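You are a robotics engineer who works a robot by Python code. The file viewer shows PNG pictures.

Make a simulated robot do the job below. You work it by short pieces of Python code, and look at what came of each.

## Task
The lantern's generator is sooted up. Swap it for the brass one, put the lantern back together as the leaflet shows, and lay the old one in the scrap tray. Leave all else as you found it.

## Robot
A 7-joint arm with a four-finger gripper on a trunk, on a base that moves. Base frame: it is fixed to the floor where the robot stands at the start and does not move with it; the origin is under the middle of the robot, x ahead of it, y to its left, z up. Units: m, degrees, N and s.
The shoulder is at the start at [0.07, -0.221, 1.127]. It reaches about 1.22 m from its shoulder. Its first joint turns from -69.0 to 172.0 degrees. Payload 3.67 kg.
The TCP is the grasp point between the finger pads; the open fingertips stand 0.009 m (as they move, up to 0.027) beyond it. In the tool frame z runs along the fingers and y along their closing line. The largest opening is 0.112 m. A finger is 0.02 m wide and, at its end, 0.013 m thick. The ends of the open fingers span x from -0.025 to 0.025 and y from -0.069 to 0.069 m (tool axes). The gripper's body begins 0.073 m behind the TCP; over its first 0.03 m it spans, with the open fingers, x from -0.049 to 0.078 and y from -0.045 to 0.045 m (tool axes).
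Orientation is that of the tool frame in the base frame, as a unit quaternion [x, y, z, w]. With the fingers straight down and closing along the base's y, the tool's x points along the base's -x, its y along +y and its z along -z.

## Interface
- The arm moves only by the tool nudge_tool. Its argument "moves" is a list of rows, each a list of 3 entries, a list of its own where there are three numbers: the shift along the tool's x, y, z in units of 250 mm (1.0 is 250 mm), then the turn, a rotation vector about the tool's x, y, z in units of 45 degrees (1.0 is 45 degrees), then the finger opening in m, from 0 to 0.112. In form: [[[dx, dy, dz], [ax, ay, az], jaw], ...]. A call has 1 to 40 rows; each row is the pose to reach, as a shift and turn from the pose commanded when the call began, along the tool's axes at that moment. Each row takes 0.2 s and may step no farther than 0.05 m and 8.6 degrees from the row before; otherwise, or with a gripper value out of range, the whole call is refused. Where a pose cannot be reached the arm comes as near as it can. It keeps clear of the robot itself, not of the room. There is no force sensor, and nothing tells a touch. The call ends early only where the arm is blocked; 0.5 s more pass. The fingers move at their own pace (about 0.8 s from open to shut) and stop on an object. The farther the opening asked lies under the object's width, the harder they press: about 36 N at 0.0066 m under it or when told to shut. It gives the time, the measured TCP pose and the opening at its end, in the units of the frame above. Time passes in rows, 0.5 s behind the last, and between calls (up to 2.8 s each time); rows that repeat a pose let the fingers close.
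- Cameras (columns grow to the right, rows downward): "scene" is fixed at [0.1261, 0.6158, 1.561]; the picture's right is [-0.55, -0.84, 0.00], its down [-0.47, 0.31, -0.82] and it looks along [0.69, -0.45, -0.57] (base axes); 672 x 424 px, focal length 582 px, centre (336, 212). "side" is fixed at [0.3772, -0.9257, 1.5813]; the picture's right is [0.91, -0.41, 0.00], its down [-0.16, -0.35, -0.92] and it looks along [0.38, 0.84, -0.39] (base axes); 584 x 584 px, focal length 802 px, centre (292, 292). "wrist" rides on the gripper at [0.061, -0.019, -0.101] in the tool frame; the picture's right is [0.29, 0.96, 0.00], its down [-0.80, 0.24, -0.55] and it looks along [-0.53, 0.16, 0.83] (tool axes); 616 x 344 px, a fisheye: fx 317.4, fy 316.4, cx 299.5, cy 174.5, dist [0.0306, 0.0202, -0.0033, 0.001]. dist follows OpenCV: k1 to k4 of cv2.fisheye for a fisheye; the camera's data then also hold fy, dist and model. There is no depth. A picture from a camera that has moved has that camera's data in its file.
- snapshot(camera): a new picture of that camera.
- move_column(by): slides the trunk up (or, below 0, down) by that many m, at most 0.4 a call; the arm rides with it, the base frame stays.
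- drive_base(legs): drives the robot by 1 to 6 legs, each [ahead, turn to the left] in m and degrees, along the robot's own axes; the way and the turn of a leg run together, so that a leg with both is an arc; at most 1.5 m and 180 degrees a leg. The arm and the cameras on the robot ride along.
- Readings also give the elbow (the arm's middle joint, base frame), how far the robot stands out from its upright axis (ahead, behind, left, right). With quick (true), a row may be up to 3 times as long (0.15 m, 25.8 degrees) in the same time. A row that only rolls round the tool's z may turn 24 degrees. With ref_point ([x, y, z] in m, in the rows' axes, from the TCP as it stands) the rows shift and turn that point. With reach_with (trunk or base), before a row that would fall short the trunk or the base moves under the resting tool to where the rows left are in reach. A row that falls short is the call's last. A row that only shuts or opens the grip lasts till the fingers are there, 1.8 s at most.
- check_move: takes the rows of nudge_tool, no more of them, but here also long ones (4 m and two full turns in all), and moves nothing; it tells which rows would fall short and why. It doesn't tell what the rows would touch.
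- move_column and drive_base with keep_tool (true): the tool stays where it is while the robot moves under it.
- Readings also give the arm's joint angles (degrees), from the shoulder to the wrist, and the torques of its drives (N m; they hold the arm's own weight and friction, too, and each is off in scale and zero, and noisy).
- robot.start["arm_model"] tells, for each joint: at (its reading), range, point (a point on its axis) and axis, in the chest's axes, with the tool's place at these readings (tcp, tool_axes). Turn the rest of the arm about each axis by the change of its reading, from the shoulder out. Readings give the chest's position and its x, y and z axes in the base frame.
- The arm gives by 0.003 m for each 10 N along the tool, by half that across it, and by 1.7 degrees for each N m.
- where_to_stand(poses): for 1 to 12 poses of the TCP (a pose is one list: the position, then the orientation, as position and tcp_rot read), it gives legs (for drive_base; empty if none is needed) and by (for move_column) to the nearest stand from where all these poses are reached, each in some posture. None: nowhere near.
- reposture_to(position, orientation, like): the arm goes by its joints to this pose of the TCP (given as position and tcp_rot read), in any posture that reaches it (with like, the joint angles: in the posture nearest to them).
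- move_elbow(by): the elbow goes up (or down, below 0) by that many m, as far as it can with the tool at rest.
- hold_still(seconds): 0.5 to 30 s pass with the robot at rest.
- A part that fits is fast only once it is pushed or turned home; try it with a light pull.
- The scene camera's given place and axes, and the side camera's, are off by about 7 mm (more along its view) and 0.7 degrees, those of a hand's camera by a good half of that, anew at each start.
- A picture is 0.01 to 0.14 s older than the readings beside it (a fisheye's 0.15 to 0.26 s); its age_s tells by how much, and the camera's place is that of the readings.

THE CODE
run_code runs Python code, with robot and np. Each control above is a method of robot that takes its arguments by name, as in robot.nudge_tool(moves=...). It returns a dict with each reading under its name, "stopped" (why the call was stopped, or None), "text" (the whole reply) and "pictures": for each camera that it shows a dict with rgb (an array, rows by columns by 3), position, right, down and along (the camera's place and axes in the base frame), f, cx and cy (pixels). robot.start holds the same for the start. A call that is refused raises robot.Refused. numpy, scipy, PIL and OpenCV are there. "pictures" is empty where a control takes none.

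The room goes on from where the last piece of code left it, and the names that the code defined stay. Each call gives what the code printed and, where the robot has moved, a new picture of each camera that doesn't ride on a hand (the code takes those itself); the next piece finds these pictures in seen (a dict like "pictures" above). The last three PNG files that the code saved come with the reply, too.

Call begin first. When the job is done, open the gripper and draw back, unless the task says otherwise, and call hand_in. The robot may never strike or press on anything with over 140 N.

Request:
begin()

```text
The code runs in /workdir/runs/start0.
clock: 0.0
position: [0.3565, 0.3525, 1.1896]
tcp_rot: [0.001, 1.0, 0.0, 0.0]
opening: 0.1117
joint angles: [120.4, -8.9, 101.1, 99.8, 120.4, 90.2, -68.2]
joint torques: [25.23, 12.69, 11.25, -10.81, 0.46, -0.71, -0.05]
elbow: [0.5028, -0.1067, 1.3909]
trunk travel left (down, up): [-0.575, 0.265]
robot x, y, heading: [0.0046, -0.0003, 0.0]
stands out: [0.599, 0.28, 0.43, 0.3]
chest position: [0.0006, 0.0008, 1.127]
chest axes: [[1.0, 0.0, -0.0002], [0.0, 1.0, 0.0], [0.0002, 0.0, 1.0]]
at 0 s; pictures: scene, side
```

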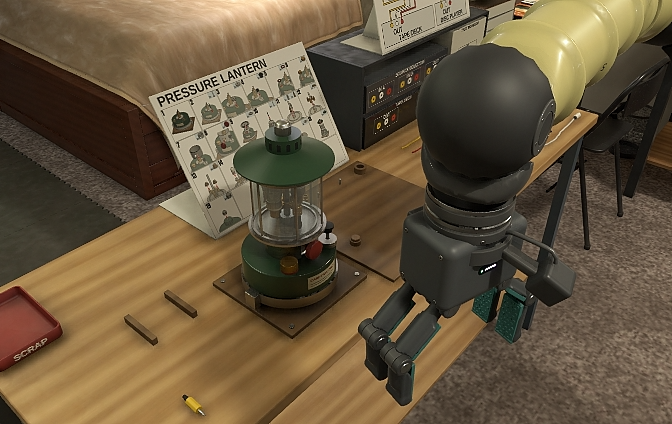

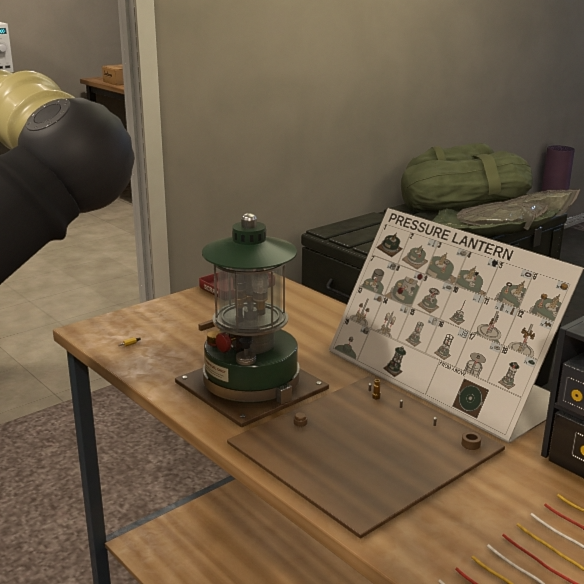

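```python
import pprint, cv2
from PIL import Image
s=robot.start
for k,v in s.items():
    if k!='pictures': print(k, v)
for k,p in s['pictures'].items():
    print(k,{a:(b if a!='rgb' else b.shape) for a,b in p.items()})
def save(rgb,name,crop=None,scale=1):
    im=Image.fromarray(rgb)
    if crop: im=im.crop(crop)
    if scale!=1: im=im.resize((int(im.width*scale),int(im.height*scale)),Image.LANCZOS)
    im.save(name)
save(s['pictures']['scene']['rgb'],'a.png',(130,30,430,350),3.5)
save(s['pictures']['side']['rgb'],'b.png',(160,190,570,540),3)
w=robot.snapshot(camera='wrist')
print({a:(b if a!='rgb' else b.shape) for a,b in w['pictures']['wrist'].items()})
save(w['pictures']['wrist']['rgb'],'c.png',None,2)
```

```text
stopped None
text clock: 0.0
position: [0.3565, 0.3525, 1.1896]
tcp_rot: [0.001, 1.0, 0.0, 0.0]
opening: 0.1117
joint angles: [120.4, -8.9, 101.1, 99.8, 120.4, 90.2, -68.2]
joint torques: [25.23, 12.69, 11.25, -10.81, 0.46, -0.71, -0.05]
elbow: [0.5028, -0.1067, 1.3909]
trunk travel left (down, up): [-0.575, 0.265]
robot x, y, heading: [0.0046, -0.0003, 0.0]
stands out: [0.599, 0.28, 0.43, 0.3]
chest position: [0.0006, 0.0008, 1.127]
chest axes: [[1.0, 0.0, -0.0002], [0.0, 1.0, 0.0], [0.0002, 0.0, 1.0]]
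clock 0.0
position [0.3565, 0.3525, 1.1896]
tcp_rot [0.001, 1.0, 0.0, 0.0]
opening 0.1117
joint angles [120.4, -8.9, 101.1, 99.8, 120.4, 90.2, -68.2]
joint torques [25.23, 12.69, 11.25, -10.81, 0.46, -0.71, -0.05]
elbow [0.5028, -0.1067, 1.3909]
trunk travel left (down, up) [-0.575, 0.265]
robot x, y, heading [0.0046, -0.0003, 0.0]
stands out [0.599, 0.28, 0.43, 0.3]
chest position [0.0006, 0.0008, 1.127]
chest axes [[1.0, 0.0, -0.0002], [0.0, 1.0, 0.0], [0.0002, 0.0, 1.0]]
arm_model {'at': [120.35, -8.89, 101.12, 99.76, 120.44, 90.21, -68.25], 'range': [[-66.0, 170.0], [-23.0, 147.0], [-147.0, 147.0], [2.0, 144.0], [-164.0, 164.0], [-115.0, 115.0], [-172.0, 172.0]], 'point': [[0.0698, -0.1362, 0.0001], [0.0698, -0.2215, 0.0001], [0.2028, -0.1974, 0.078], [0.5048, -0.1057, 0.2631], [0.4773, 0.0486, 0.2822], [0.3567, 0.3519, 0.2835], [0.3567, 0.3519, 0.2285]], 'axis': [[0.0, -1.0, 0.0], [0.5055, 0.0, -0.8629], [0.8525, 0.1545, 0.4994], [-0.4702, -0.1906, 0.8617], [-0.3696, 0.9292, 0.0038], [-0.9292, -0.3696, -0.0008], [0.0007, 0.0005, -1.0]], 'slides': [False, False, False, False, False, False, False], 'tcp': [0.3568, 0.352, 0.062], 'tool_axes': [[-1.0, 0.0011, -0.0007], [0.0011, 1.0, 0.0005], [0.0007, 0.0005, -1.0]]}
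scene {'position': array([0.1261, 0.6158, 1.561 ]), 'right': array([-0.5498, -0.8353,  0.    ]), 'down': array([-0.4735,  0.3117, -0.8238]), 'along': array([ 0.6881, -0.453 , -0.5669]), 'f': 582.5, 'cx': 336.0, 'cy': 212.0, 'age_s': 0.137, 'rgb': (424, 672, 3)}
wrist {'position': array([0.2959, 0.3328, 1.2881]), 'right': array([-2.869e-01,  9.579e-01,  8.000e-04]), 'down': array([0.7972, 0.2384, 0.5547]), 'along': array([ 0.5312,  0.1598, -0.832 ]), 'f': 317.4, 'cx': 299.5, 'cy': 174.5, 'fy': 316.4, 'dist': array([ 0.0306,  0.0202, -0.0033,  0.001 ]), 'model': 'fisheye', 'age_s': 0.168, 'rgb': (344, 616, 3)}
side {'position': array([ 0.3772, -0.9257,  1.5813]), 'right': array([ 0.9106, -0.4134,  0.    ]), 'down': array([-0.1605, -0.3536, -0.9215]), 'along': array([ 0.3809,  0.8391, -0.3884]), 'f': 802.3, 'cx': 292.0, 'cy': 292.0, 'age_s': 0.121, 'rgb': (584, 584, 3)}
{'position': array([0.2959, 0.3328, 1.2881]), 'right': array([-2.869e-01,  9.579e-01,  8.000e-04]), 'down': array([0.7972, 0.2384, 0.5547]), 'along': array([ 0.5312,  0.1598, -0.832 ]), 'f': 317.4, 'cx': 299.5, 'cy': 174.5, 'fy': 316.4, 'dist': array([ 0.0306,  0.0202, -0.0033,  0.001 ]), 'model': 'fisheye', 'age_s': 0.168, 'rgb': (344, 616, 3)}
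at 0 s; pictures: a.png, b.png, c.png
```

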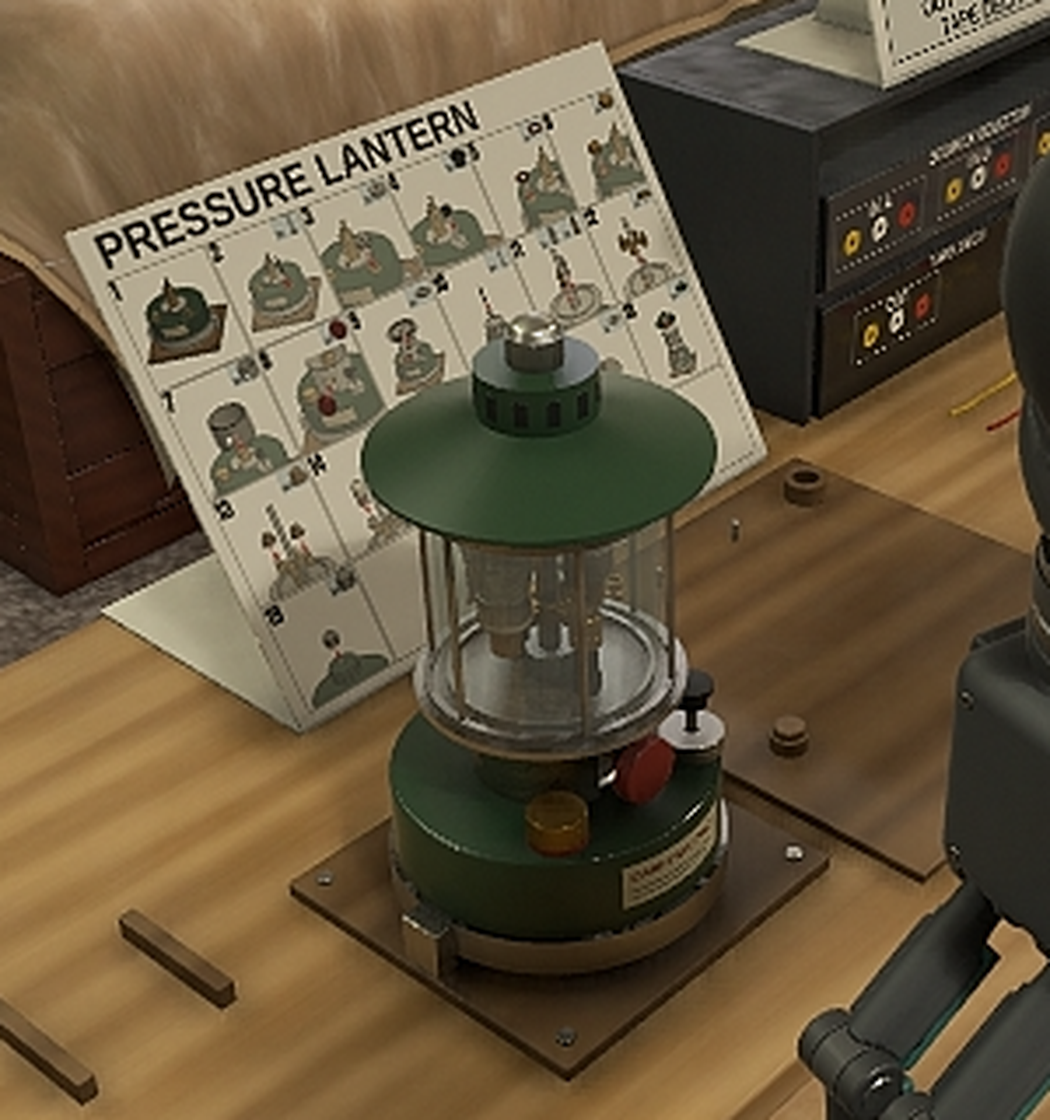

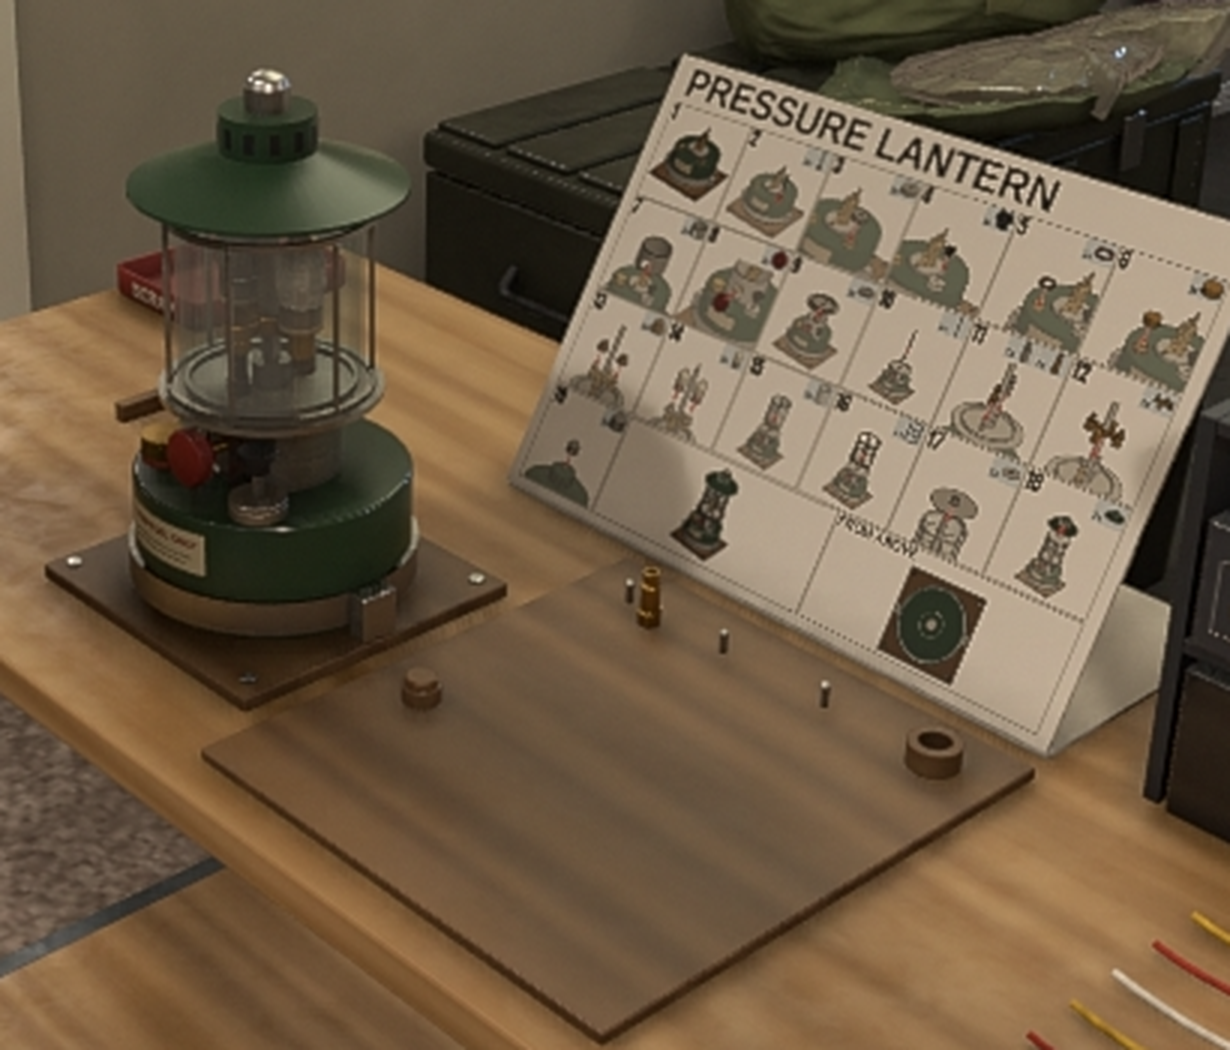

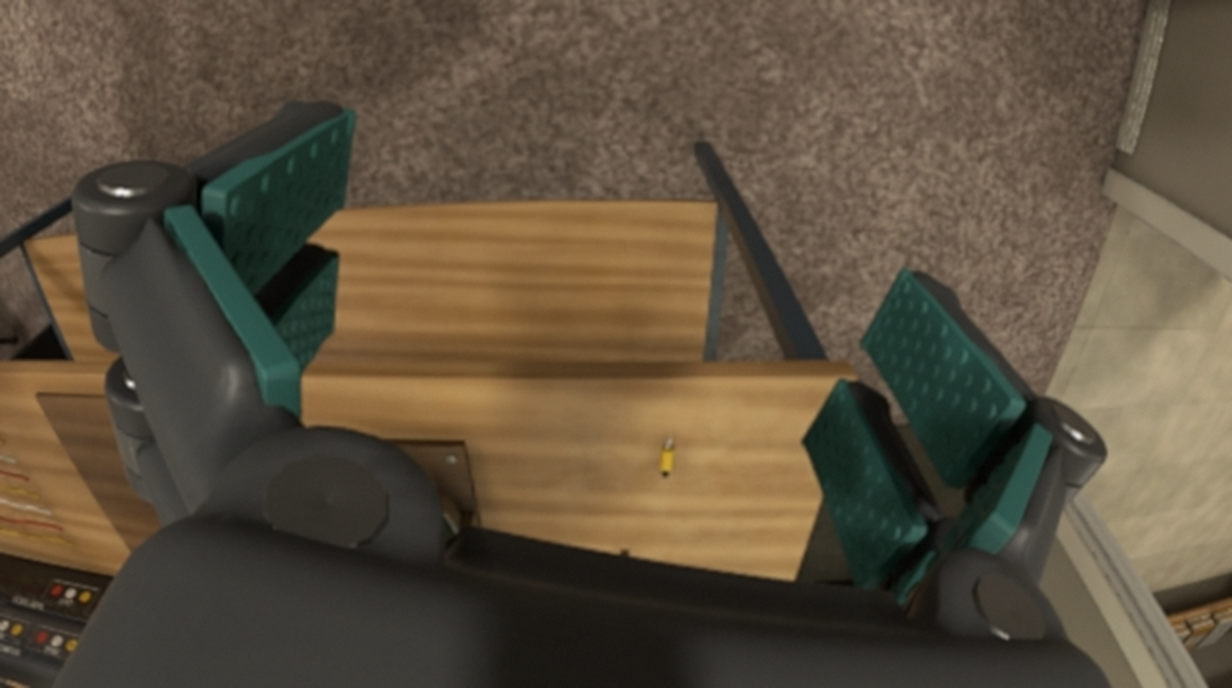

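```python
from scipy.spatial.transform import Rotation as R
from scipy.optimize import least_squares
import time
def ray(p,u,v):
    if p.get('model')=='fisheye':
        K=np.array([[p['f'],0,p['cx']],[0,p['fy'],p['cy']],[0,0,1.]])
        x=(u-p['cx'])/p['f']; y=(v-p['cy'])/p['fy']
        td=np.hypot(x,y); th=td; k=p['dist']
        for _ in range(20):
            th=td/(1+k[0]*th**2+k[1]*th**4+k[2]*th**6+k[3]*th**8)
        s=np.sin(th)/td if td>1e-9 else 1
        d=np.array([x*s,y*s,np.cos(th)])
    else:
        d=np.array([(u-p['cx'])/p['f'],(v-p['cy'])/p['f'],1.])
    w=d[0]*np.array(p['right'])+d[1]*np.array(p['down'])+d[2]*np.array(p['along'])
    return np.array(p['position']),w/np.linalg.norm(w)
def proj(p,P):
    P=np.asarray(P,float)
    d=P-np.array(p['position'])
    x=d@np.array(p['right']);y=d@np.array(p['down']);z=d@np.array(p['along'])
    if p.get('model')=='fisheye':
        r=np.hypot(x,y); th=np.arctan2(r,z);k=p['dist']
        td=th*(1+k[0]*th**2+k[1]*th**4+k[2]*th**6+k[3]*th**8)
        return np.stack([p['cx']+p['f']*td*x/np.maximum(r,1e-12),p['cy']+p['fy']*td*y/np.maximum(r,1e-12)],-1)
    return np.stack([p['cx']+p['f']*x/z,p['cy']+p['f']*y/z],-1)
def tri(obs):
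    A=np.zeros((3,3));b=np.zeros(3)
    for p,u,v in obs:
        o,d=ray(p,u,v);M=np.eye(3)-np.outer(d,d);A+=M;b+=M@o
    P=np.linalg.solve(A,b)
    return P,[np.round(proj(p,P)-[u,v],1) for p,u,v in obs]
def onz(p,u,v,z):
    o,d=ray(p,u,v);return o+d*(z-o[2])/d[2]
np.set_printoptions(precision=4,suppress=True)
S0=s['pictures']['scene'];D0=s['pictures']['side']
def a2(x,y):return (130+x/3.5-.5,30+y/3.5-.5)
def b2(x,y):return (160+x/3-.5,190+y/3-.5)
for n,a,b in [('nut',(535,322),(268,72)),('screwFR',(794,852),(247,679)),('screwFL',(566,1037),(75,562)),('ring',(803,480),(934,742)),('peg',(790,724),(421,677)),('pin3',(735,522),(825,684)),('leafTL',(66,234),(683,55)),('leafBL',(303,732),(510,485)),('leafBR',(768,458),(1050,755)),('boardFL',(925,880),(203,754)),('boardBR',(797,460),(1034,772)),('red',(645,770),(188,458))]:
    print(n,*tri([(S0,*a2(*a)),(D0,*b2(*b))]))
print(tri([(S0,193,405),(D0,130,342)]))
```

```text
nut [0.8307 0.2493 1.1858] [array([-1.2, -3.1]), array([-1.3,  2.8])]
screwFR [0.7729 0.1464 0.8792] [array([-0. , -0.1]), array([-0.1,  0.1])]
screwFL [0.7246 0.309  0.8804] [array([-0.5, -0.8]), array([-0.6,  0.7])]
ring [ 1.072  -0.0699  0.8857] [array([-0.1, -0.3]), array([-0.2,  0.4])]
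peg [0.8533 0.0933 0.8893] [array([-0.1, -0.3]), array([-0.3,  0.4])]
pin3 [ 1.0501 -0.0014  0.8876] [array([-0.1, -0.4]), array([-0.3,  0.5])]
leafTL [1.1577 0.3518 1.1291] [array([-0.3, -0.9]), array([-0.3,  0.9])]
leafBL [1.0181 0.3107 0.8699] [array([-0.1, -0.2]), array([-0.2,  0.3])]
leafBR [ 1.136  -0.0854  0.8685] [array([-0.3, -0.7]), array([-0.6,  1.1])]
boardFL [0.7278 0.0972 0.8711] [array([-0.5, -0.8]), array([-0.7,  0.8])]
boardBR [ 1.1169 -0.0969  0.8712] [array([-0.1, -0.3]), array([-0.3,  0.5])]
red [0.7726 0.2347 0.973 ] [array([-0.5, -1.1]), array([-0.7,  1. ])]
(array([0.6717, 0.4978, 0.8756]), [array([-0.5, -0.9]), array([-0.6,  0.6])])
at 0 s; pictures: none, as the robot has not moved
```

```python
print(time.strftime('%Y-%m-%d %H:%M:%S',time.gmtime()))
for n,p,u,v in [('edge1',S0,270,424),('edge2',S0,597,118),('cornerFL',D0,54,331),('edge3',D0,400,580),('tray',S0,15,325),('rail1a',S0,127,317),('rail1b',S0,156,340),('rail2a',S0,166,292),('rail2b',S0,196,313),('gen',D0,376,399),('pin1',D0,369,390),('pin2',D0,401,407)]:
    print(n,onz(p,u,v,0.868))
ST={'r':w,'jaw':0.112}
def upd(r):
    ST['r']=r;return r
def pose():
    r=ST['r'];return np.array(r['position'],float),R.from_quat(r['tcp_rot'])
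print(w.keys())
def Rdown(yaw=0,tilt=0):
    # tool down; yaw about base z; tilt>0 swings the fingers toward 'ahead' (away from camera side)
    return R.from_euler('z',yaw,degrees=True)*R.from_euler('y',-tilt,degrees=True)*R.from_quat([0,1,0,0])
def rows_for(wps,step=0.03,astep=6,jaw=None):
    p0,r0=pose();rows=[];pa,ra=p0,r0
    j=ST['jaw'] if jaw is None else jaw
    for pb,rb in wps:
        pb=np.array(pb,float)
        dv=(ra.inv()*rb).as_rotvec()
        n=max(1,int(np.ceil(max(np.linalg.norm(pb-pa)/step,np.degrees(np.linalg.norm(dv))/astep))))
        for i in range(1,n+1):
            t=i/n;p=pa+(pb-pa)*t;r=ra*R.from_rotvec(dv*t)
            rows.append((p,r))
        pa,ra=pb,rb
    return rows
def enc(rows,j,p0=None,r0=None):
    if p0 is None: p0,r0=pose()
    return [[(r0.inv().apply(p-p0)/0.25).tolist(),(np.degrees((r0.inv()*r).as_rotvec())/45).tolist(),float(j)] for p,r in rows]
def chk(wps):
    r=robot.check_move(moves=enc([(np.array(p,float),q) for p,q in wps],ST['jaw']))
    print(r['text'])
def rep(r=None):
    r=r or ST['r']
    q=R.from_quat(r['tcp_rot']);e=(q*R.from_quat([0,1,0,0]).inv()).as_euler('ZYX',degrees=True)
    print('t',r['clock'],'p',np.array(r['position']),'ypr',np.round(e,2),'open',r['opening'],'q',r['joint angles'],'stop',r['stopped'])
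chk([((0.6,0.0,1.3),Rdown(0,30)),((1.0,0.05,1.1),Rdown(16,35))])
print(robot.where_to_stand(poses=[[1.07,-0.07,0.9]+Rdown(16).as_quat().tolist(),[0.83,0.25,1.35]+Rdown(16).as_quat().tolist(),[0.93,0.65,0.92]+Rdown(16).as_quat().tolist(),[0.83,0.25,1.0]+Rdown(16).as_quat().tolist()])['text'])
```

```text
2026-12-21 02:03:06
edge1 [0.5883 0.42   0.868 ]
edge2 [ 0.9536 -0.7856  0.868 ]
cornerFL [0.5468 0.6296 0.868 ]
edge3 [ 0.8194 -0.2746  0.868 ]
tray [0.9836 0.6804 0.868 ]
rail1a [0.9011 0.5217 0.868 ]
rail1b [0.8247 0.4987 0.868 ]
rail2a [0.9246 0.4462 0.868 ]
rail2b [0.8468 0.4223 0.868 ]
gen [1.0117 0.1187 0.868 ]
pin1 [1.0161 0.1511 0.868 ]
pin2 [1.0372 0.0778 0.868 ]
dict_keys(['stopped', 'text', 'taken', 'pictures'])
Traceback (most recent call last):
  File "code3", line 36, in <module>
    chk([((0.6,0.0,1.3),Rdown(0,30)),((1.0,0.05,1.1),Rdown(16,35))])
    ~~~^^^^^^^^^^^^^^^^^^^^^^^^^^^^^^^^^^^^^^^^^^^^^^^^^^^^^^^^^^^^^
  File "code3", line 30, in chk
    r=robot.check_move(moves=enc([(np.array(p,float),q) for p,q in wps],ST['jaw']))
                             ~~~^^^^^^^^^^^^^^^^^^^^^^^^^^^^^^^^^^^^^^^^^^^^^^^^^^
  File "code3", line 27, in enc
    if p0 is None: p0,r0=pose()
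                         ~~~~^^
  File "code3", line 9, in pose
    r=ST['r'];return np.array(r['position'],float),R.from_quat(r['tcp_rot'])
                              ~^^^^^^^^^^^^
KeyError: 'position'
at 0 s; pictures: none, as the robot has not moved
```

```python
ST['r']=robot.start
chk([((0.6,0.0,1.3),Rdown(0,30)),((1.0,0.05,1.1),Rdown(16,35))])
print(robot.where_to_stand(poses=[[1.07,-0.07,0.9]+Rdown(16).as_quat().tolist(),[0.83,0.25,1.35]+Rdown(16).as_quat().tolist(),[0.93,0.65,0.92]+Rdown(16).as_quat().tolist(),[0.83,0.25,1.0]+Rdown(16).as_quat().tolist()])['text'])
print(w['taken'],w['text'])
print(Rdown(16,35).as_matrix())
```

```text
every row is in reach
legs: [[0.0, 45.0], [0.4243, 0.0], [0.0, -45.0]]
by: 0.0
 taken
[[-0.7874 -0.2756  0.5514]
 [-0.2258  0.9613  0.1581]
 [-0.5736 -0.     -0.8192]]
at 0 s; pictures: scene, side
```

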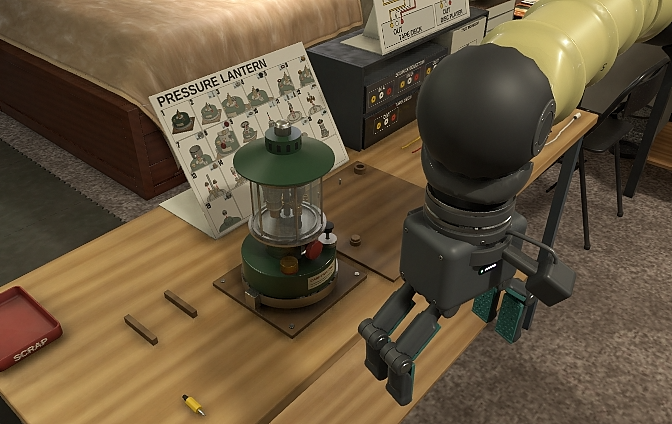

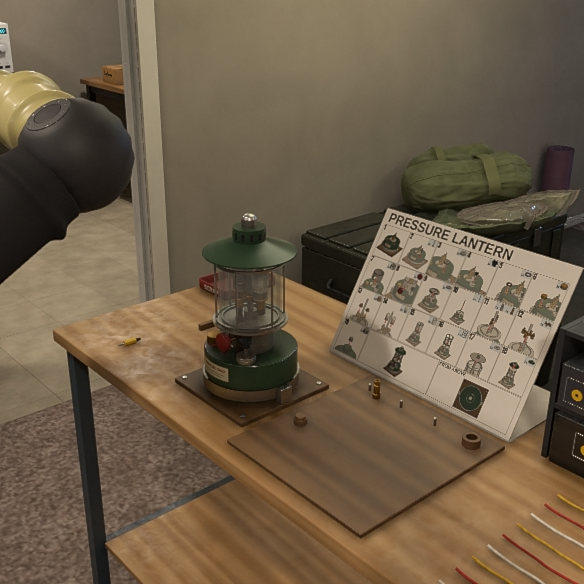

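```python
def run_rows(rows,jaw=None,quiet=False,**kw):
    j=ST['jaw'] if jaw is None else jaw
    ST['jaw']=j
    i=0
    while i<len(rows):
        ch=rows[i:i+40];i+=40
        r=upd(robot.nudge_tool(moves=enc(ch,j),**kw))
        if r['stopped']:
            print('STOPPED',r['stopped']);rep();return False
    if not quiet: rep()
    return True
def go(p=None,q=None,step=0.03,astep=6,jaw=None,quiet=False,**kw):
    p0,r0=pose()
    return run_rows(rows_for([(p0 if p is None else p,r0 if q is None else q)],step,astep),jaw,quiet,**kw)
def path(wps,step=0.03,astep=6,jaw=None,quiet=False,**kw):
    return run_rows(rows_for(wps,step,astep),jaw,quiet,**kw)
PICS={}
def snap(name=None,cam='wrist'):
    p=robot.snapshot(camera=cam)['pictures'][cam]
    p=dict(p);p['tcp']=pose()
    if name: PICS[name]=p
    return p
def show(p,fn,crop=None,scale=2,flip=False):
    im=Image.fromarray(p['rgb'])
    if crop: im=im.crop(crop)
    im=im.resize((int(im.width*scale),int(im.height*scale)),Image.BICUBIC)
    if flip: im=im.rotate(180)
    im.save(fn)
upd(robot.move_column(by=0.1));rep()
path([((0.55,0.05,1.28),Rdown(0,20)),((0.85,0.0,1.13),Rdown(16,42))])
p=snap('leaf0');show(p,'a.png',flip=True)
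```

```text
t 1.8 p [0.3578 0.3523 1.2879] ypr [-0.11  0.    0.  ] open 0.1117 q [120.5, -8.9, 101.1, 99.7, 120.5, 90.2, -68.3] stop None
t 7.2 p [ 0.8514 -0.0004  1.1329] ypr [ 16.13 -41.88  -0.02] open 0.1117 q [101.9, 33.8, 82.6, 105.0, 62.4, 64.5, -116.2] stop None
at 7 s; pictures: scene, side, a.png
```

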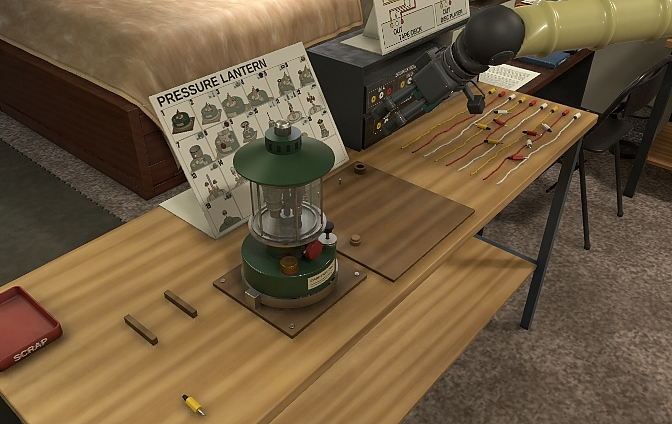

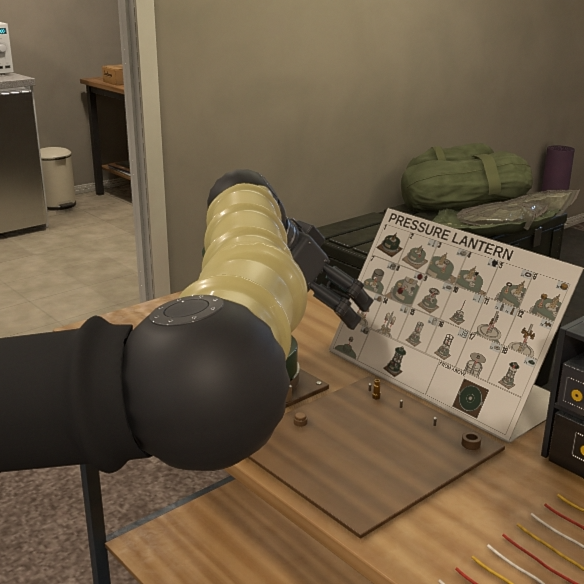

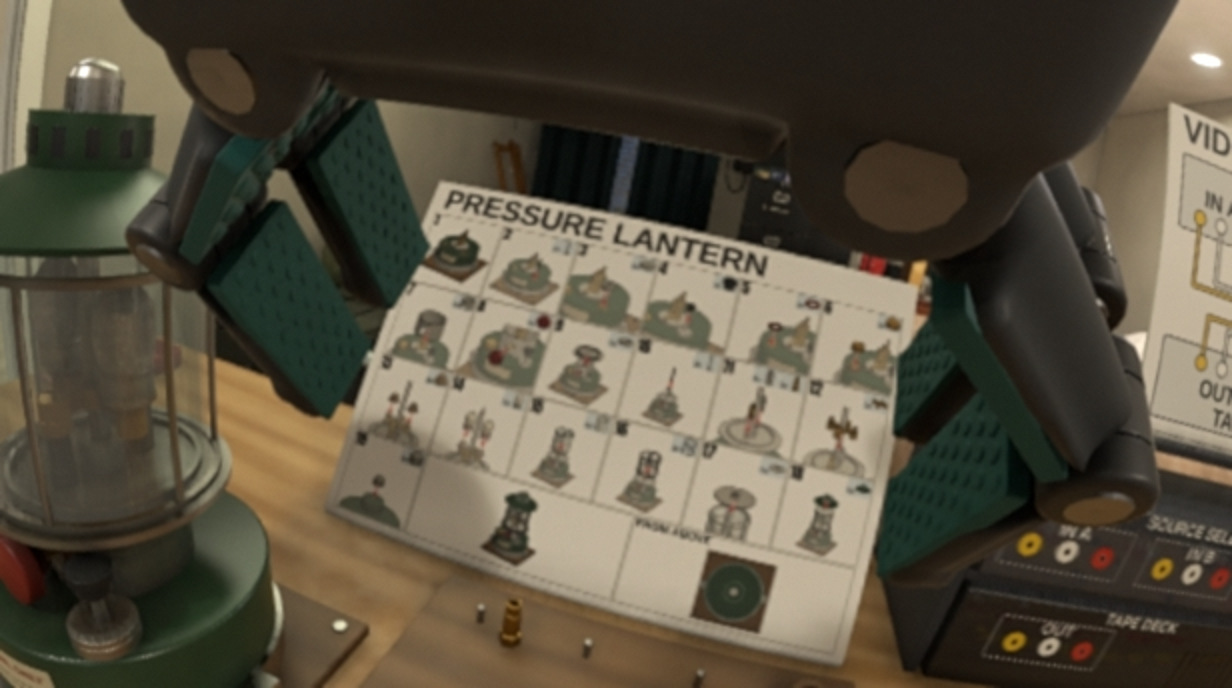

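```python
path([((0.7,-0.02,1.25),Rdown(10,25)),((0.48,-0.05,1.35),Rdown(0,0))])
upd(robot.drive_base(legs=[[0,50],[0.28,0],[0,-30]]));rep();print(ST['r']['text'])
```

```text
t 11.6 p [ 0.4741 -0.0499  1.3504] ypr [ 0.11 -0.    0.11] open 0.1117 q [124.0, 38.5, 97.5, 120.7, 128.0, 99.4, -92.7] stop None
t 17.6 p [0.6419 0.3258 1.3499] ypr [19.81  0.07  0.25] open 0.1117 q [123.9, 38.6, 97.4, 120.7, 128.0, 99.3, -92.8] stop None
clock: 17.6
position: [0.6419, 0.3258, 1.3499]
tcp_rot: [-0.172, 0.985, 0.002, -0.001]
opening: 0.1117
joint angles: [123.9, 38.6, 97.4, 120.7, 128.0, 99.3, -92.8]
joint torques: [26.97, -7.51, 9.54, -13.31, 0.3, -0.83, -0.08]
elbow: [0.7554, -0.1341, 1.469]
trunk travel left (down, up): [-0.674, 0.166]
robot x, y, heading: [0.1799, 0.2067, 19.6]
stands out: [0.537, 0.28, 0.3, 0.599]
chest position: [0.1788, 0.2113, 1.2259]
chest axes: [[0.9408, 0.339, 0.0001], [-0.339, 0.9408, 0.0007], [0.0002, -0.0007, 1.0]]
at 18 s; pictures: scene, side
```

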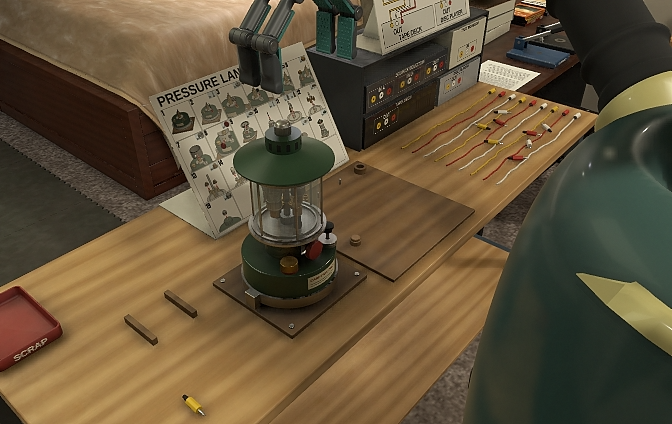

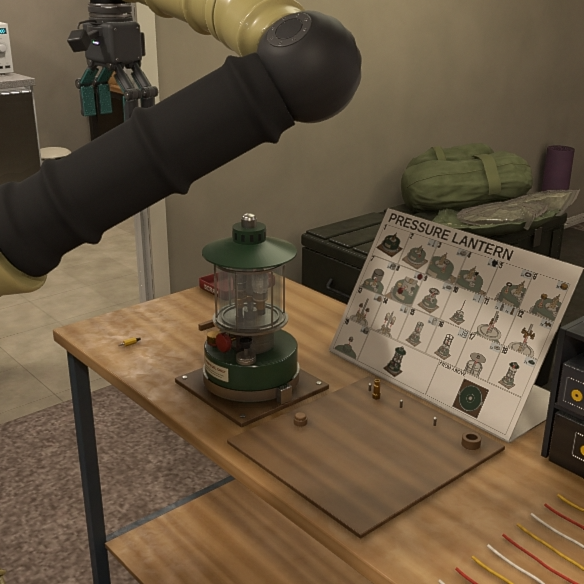

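```python
LB=np.array([1.018,0.311,0.87]);E1=np.array([0.118,-0.396,0]);E1/=np.linalg.norm(E1)
E2=np.array([0.14,0.041,0.259]);E2-=E1*(E2@E1);E2/=np.linalg.norm(E2);NL=np.cross(E1,E2);print(NL)
def leafpose(a,b,d,yaw=6,tilt=28):
    q=Rdown(yaw,tilt);L=LB+a*E1+b*E2
    ax=q.apply([-0.53,0.16,0.83]);ax/=np.linalg.norm(ax)
    return L-ax*(d-0.119),q
def rect(p,a0,a1,b0,b1,ppm=3000):
    a,b=np.meshgrid(np.arange(a0,a1,1/ppm),np.arange(b1,b0,-1/ppm))
    uv=proj(p,LB+a[...,None]*E1+b[...,None]*E2).astype(np.float32)
    return cv2.remap(p['rgb'],uv[...,0],uv[...,1],cv2.INTER_CUBIC)
P,q=leafpose(0.3,0.14,0.21);print(P)
path([((0.72,0.03,1.35),Rdown(10,10)),((0.95,0.0,1.2),q),(P,q)])
p=snap('leaf1');show(p,'a.png',flip=True)
Image.fromarray(rect(p,0.13,0.42,0.0,0.28,4000)).save('b.png')
print(ST['r']['elbow'])
```

```text
[-0.835  -0.2488  0.4907]
[1.0932 0.0204 1.0361]
t 23.9 p [1.0959 0.0212 1.0367] ypr [  6.23 -27.83   0.11] open 0.1117 q [104.4, 69.9, 73.6, 104.1, 72.5, 67.8, -128.0] stop None
[0.676, -0.3503, 1.2633]
at 24 s; pictures: scene, side, a.png, b.png
```

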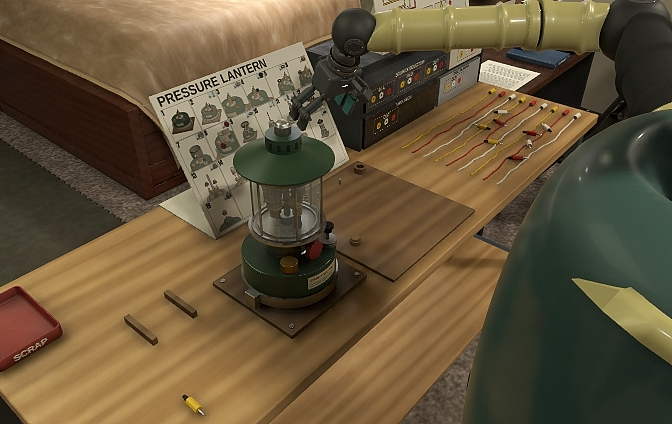

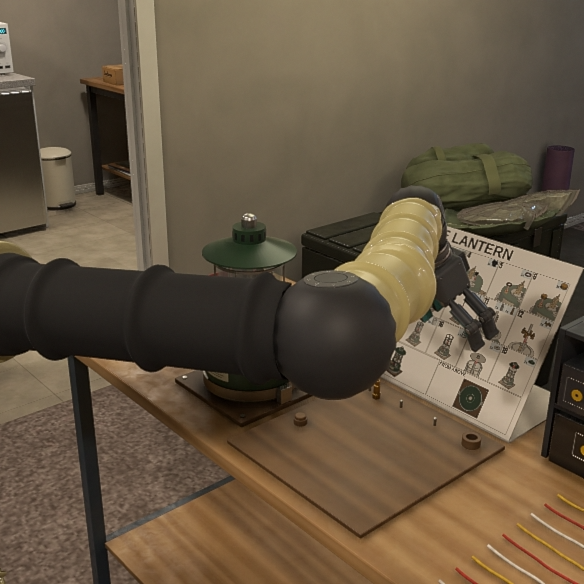

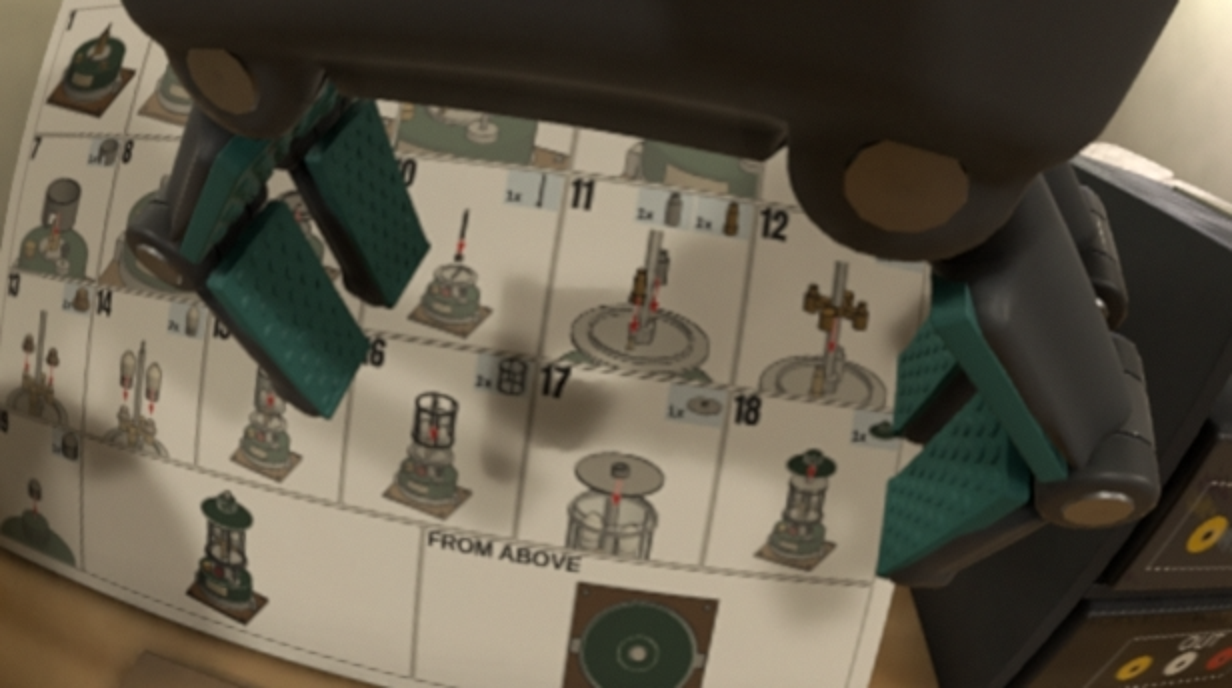

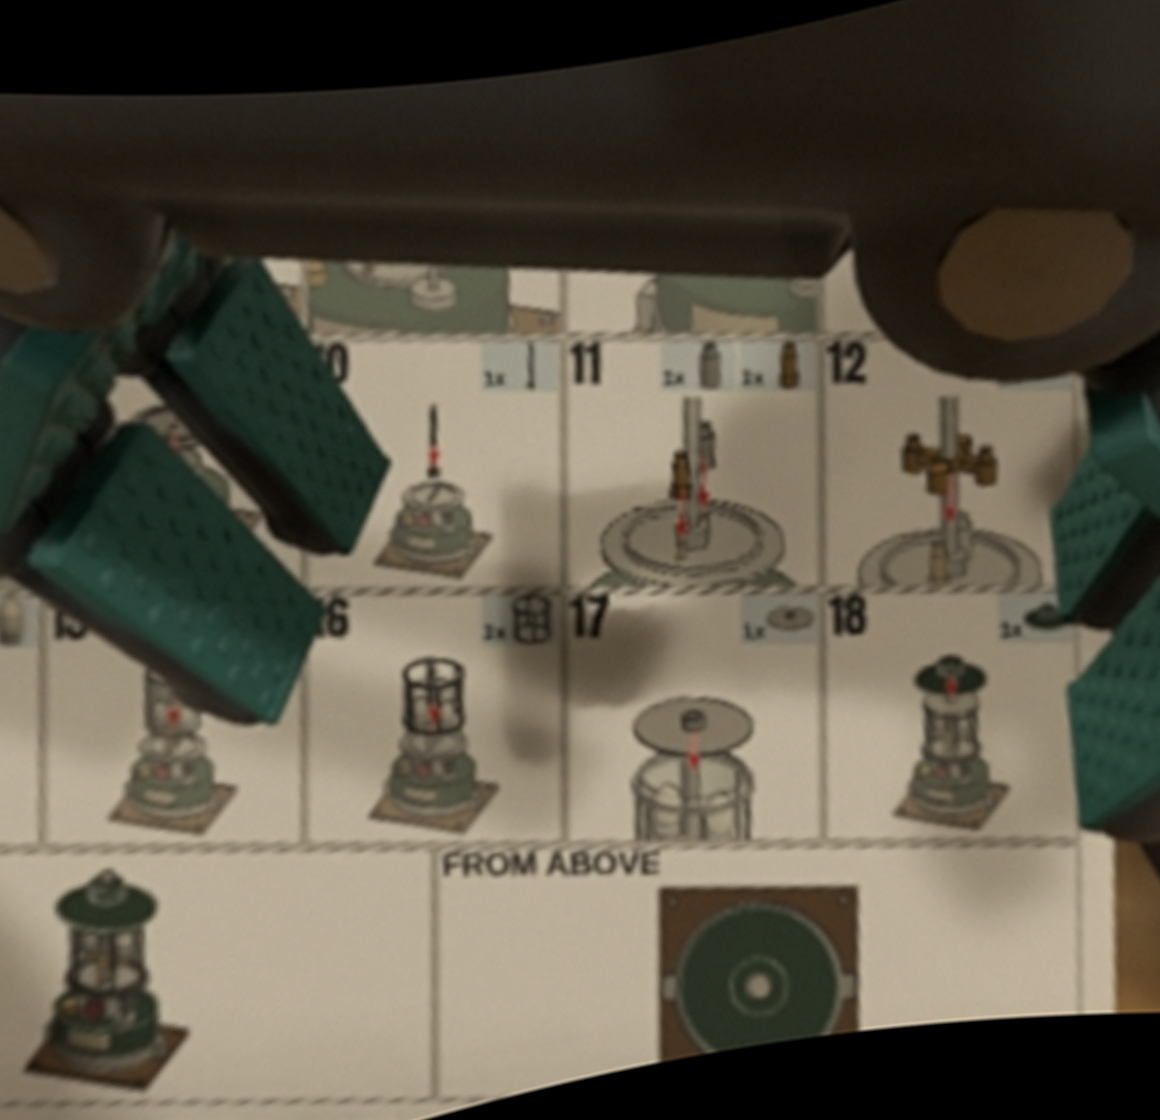

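```python
P,q=leafpose(0.335,0.175,0.17);go(P,q)
p=snap('leaf2');Image.fromarray(rect(p,0.265,0.41,0.125,0.2,8000)).save('a.png')
P,q=leafpose(0.31,0.12,0.17);go(P,q)
p=snap('leaf3');Image.fromarray(rect(p,0.2,0.41,0.05,0.14,6000)).save('b.png')
# left columns, seen slantwise from the right so that the hand stays clear of the lantern
P,q=leafpose(0.11,0.115,0.185,yaw=35,tilt=18);print(P,P-q.apply([0,0,0.22]),P+q.apply([0.078,0,-0.1]))
```

```text
t 25.0 p [1.1525 0.002  1.0463] ypr [  5.74 -28.14  -0.26] open 0.1117 q [104.6, 67.0, 73.3, 95.2, 75.3, 65.9, -133.9] stop None
t 25.9 p [1.1191 0.0183 1.    ] ypr [  6.27 -28.04  -0.03] open 0.1117 q [102.8, 68.3, 71.0, 100.7, 71.2, 63.3, -128.2] stop None
[1.0684 0.1842 1.0116] [1.0127 0.1452 1.2208] [0.9823 0.1239 1.0826]
at 26 s; pictures: scene, side, a.png, b.png
```

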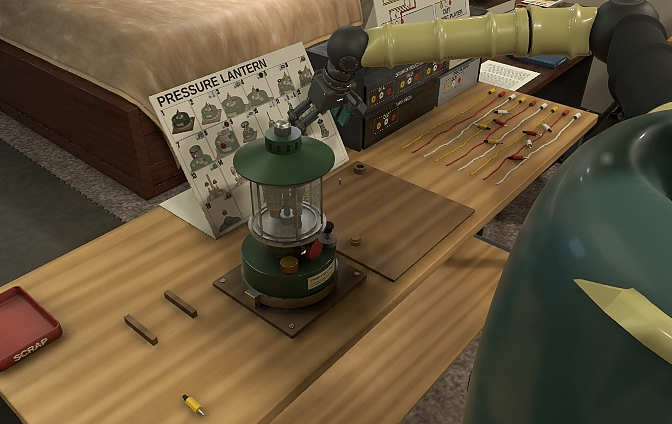

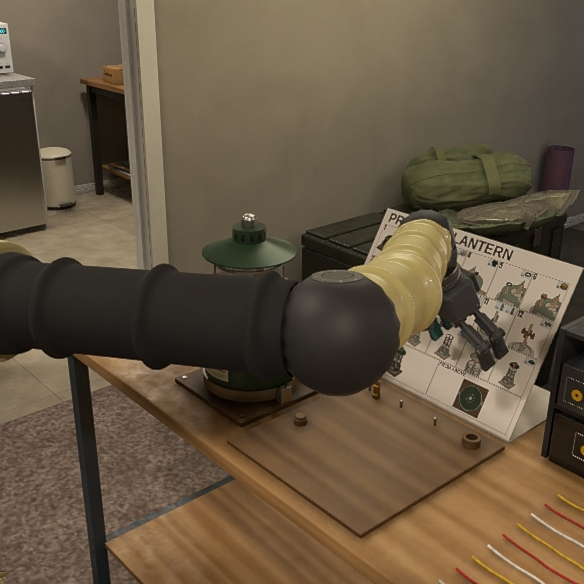

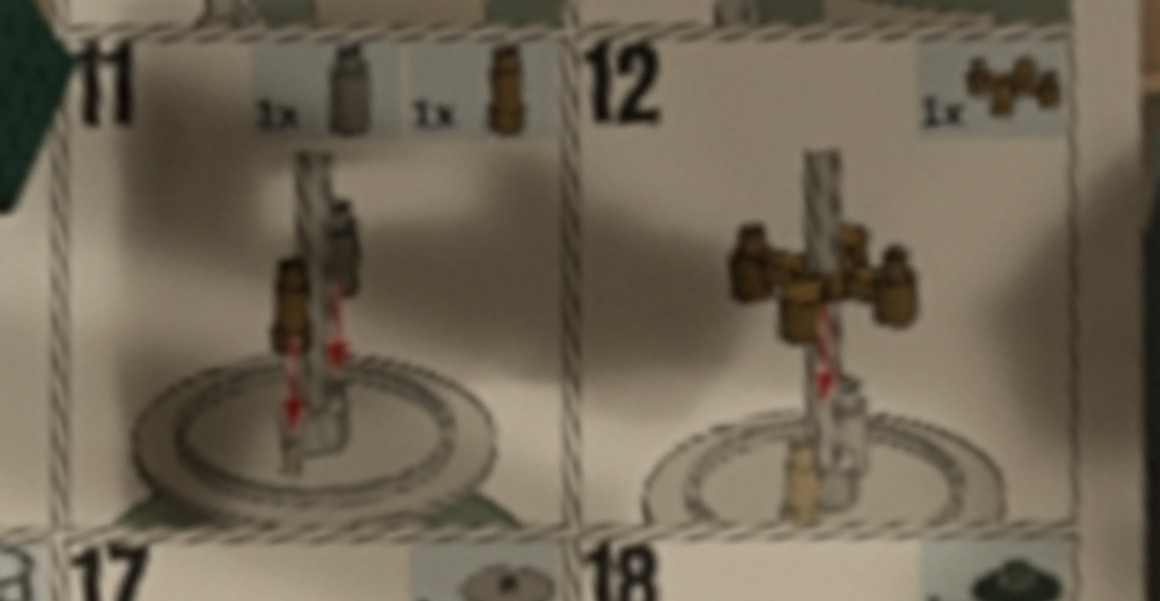

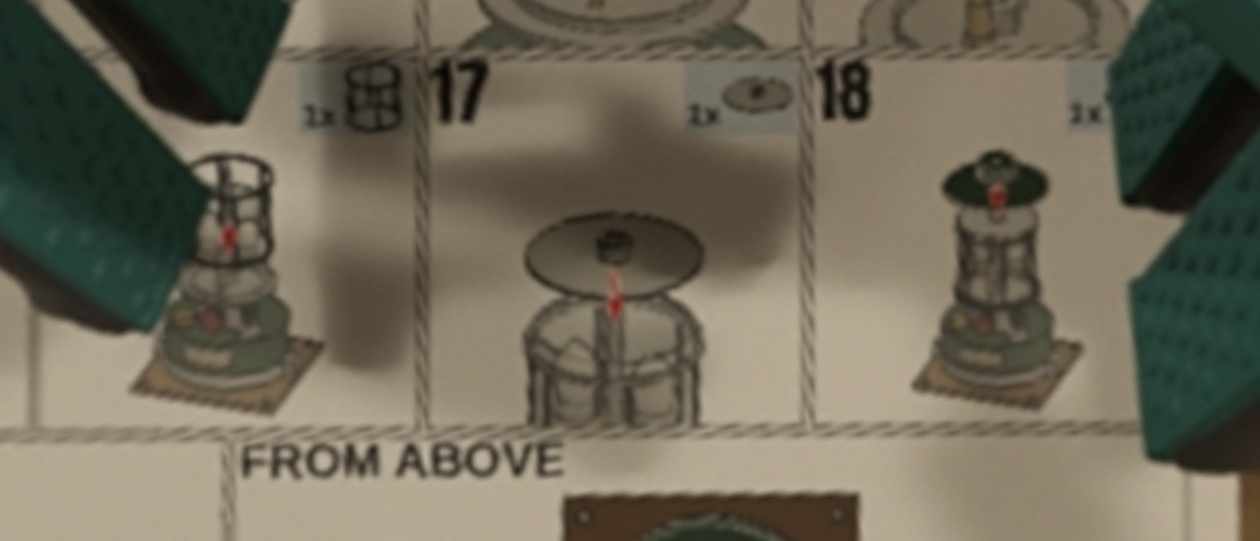

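```python
P,q=leafpose(0.11,0.115,0.185,yaw=35,tilt=18)
path([(pose()[0]+NL*0.03,pose()[1]),(P+NL*0.02,q),(P,q)])
p=snap('leaf4');Image.fromarray(rect(p,0.0,0.21,0.0,0.2,5500)).save('a.png');show(p,'b.png',flip=True)
```

```text
t 27.9 p [1.0691 0.1845 1.011 ] ypr [ 34.7  -17.68   0.26] open 0.1117 q [101.3, 56.4, 74.4, 99.3, 86.9, 67.1, -151.0] stop None
at 28 s; pictures: scene, side, a.png, b.png
```

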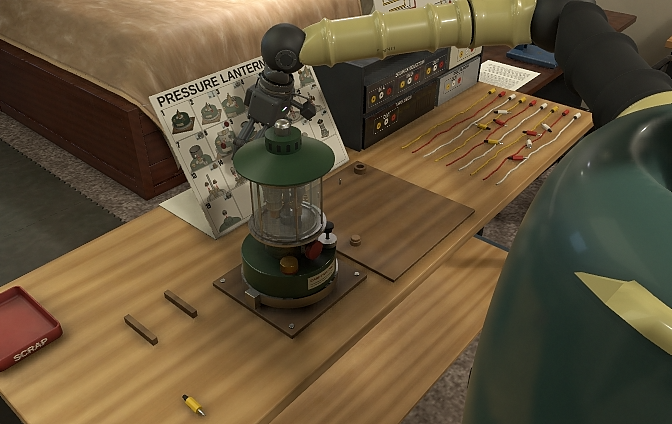

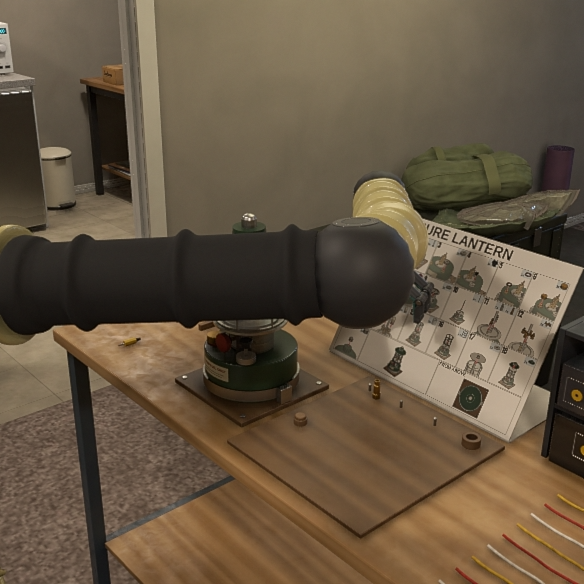

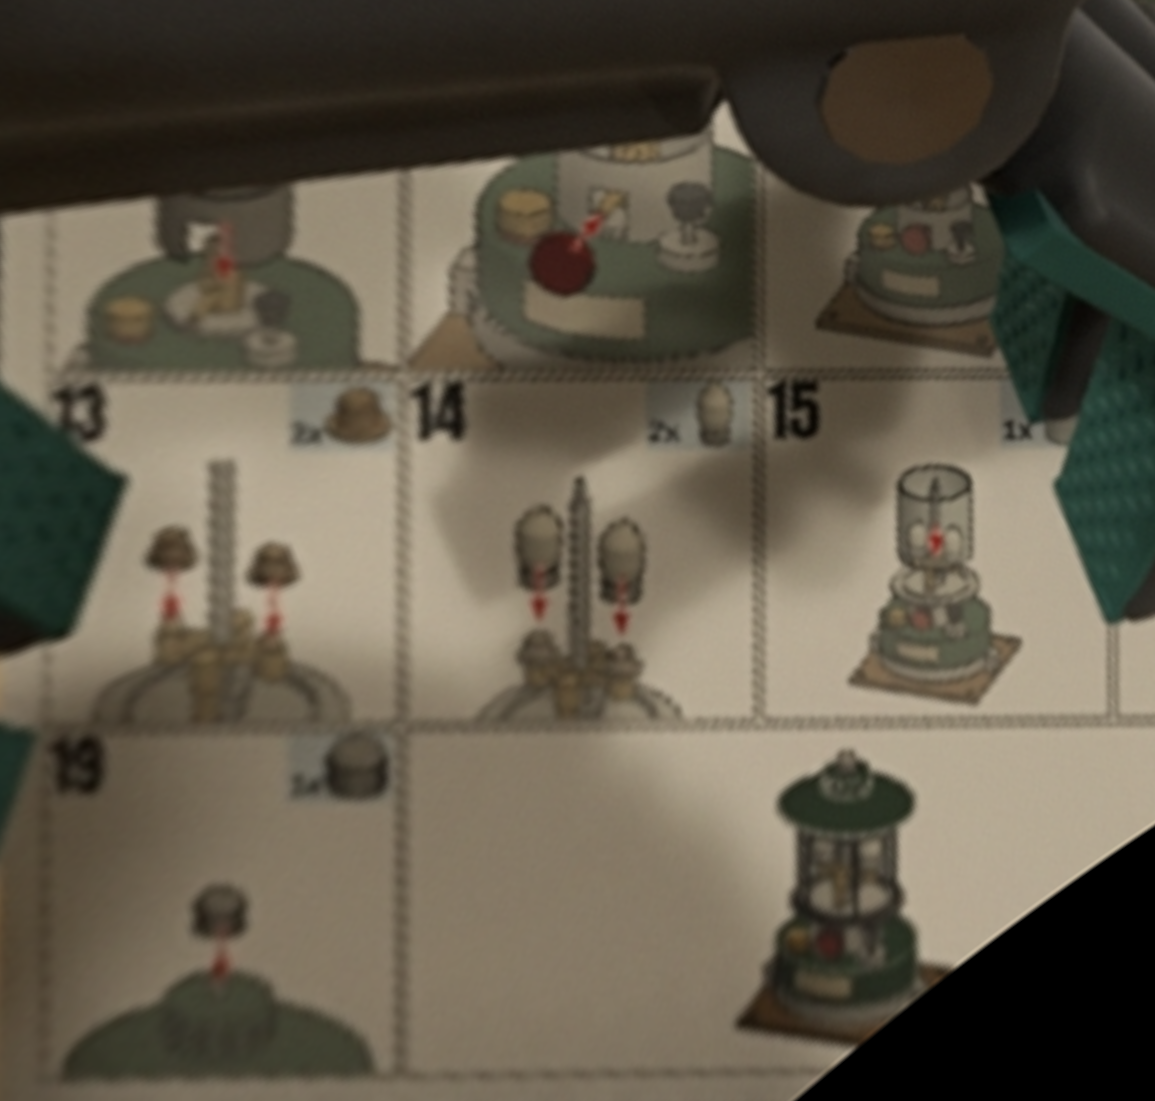

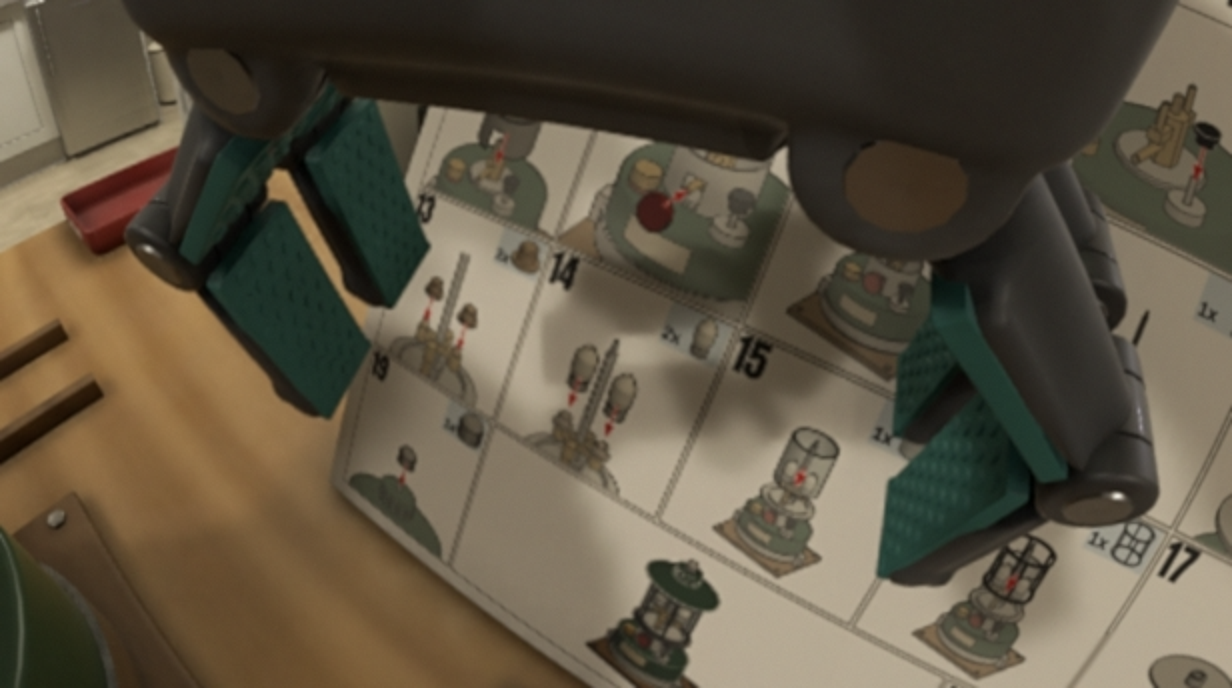

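```python
CAMP=np.array([0.061,-0.019,-0.101]);CAMA=np.array([-0.53,0.16,0.83]);CAMA/=np.linalg.norm(CAMA)
def aim(L,d,q):
    return np.array(L)-q.apply(CAMA)*(d-0.119),q
def still(t=0.5): upd(robot.hold_still(seconds=t))
def shot(name):
    still();return snap(name)
go(pose()[0]+NL*0.03+E1*0.06,quiet=True)
P,q=aim((1.03,0.07,0.88),0.24,Rdown(6,0));go(P,q);p=shot('b0');show(p,'a.png',flip=True)
P,q=aim((1.03,0.07,0.88),0.26,Rdown(-40,0));go(P,q);p=shot('b1');show(p,'b.png',flip=True)
P,q=aim((1.02,0.115,0.89),0.18,Rdown(10,20));go(P,q);p=shot('b2');show(p,'c.png',flip=True)
```

```text
t 30.6 p [0.965  0.045  0.9795] ypr [ 5.73 -0.22 -0.13] open 0.1117 q [104.5, 68.4, 69.7, 108.5, 92.5, 81.8, -127.1] stop None
t 33.0 p [0.9593 0.1013 0.9983] ypr [-40.13  -0.33  -0.24] open 0.1117 q [106.2, 63.3, 69.5, 108.8, 94.7, 82.3, -76.2] stop None
t 35.8 p [0.975  0.0956 0.9284] ypr [ 10.03 -20.11  -0.03] open 0.1117 q [100.6, 67.6, 66.4, 116.6, 68.6, 66.1, -115.4] stop None
at 36 s; pictures: scene, side, a.png, b.png, c.png
```

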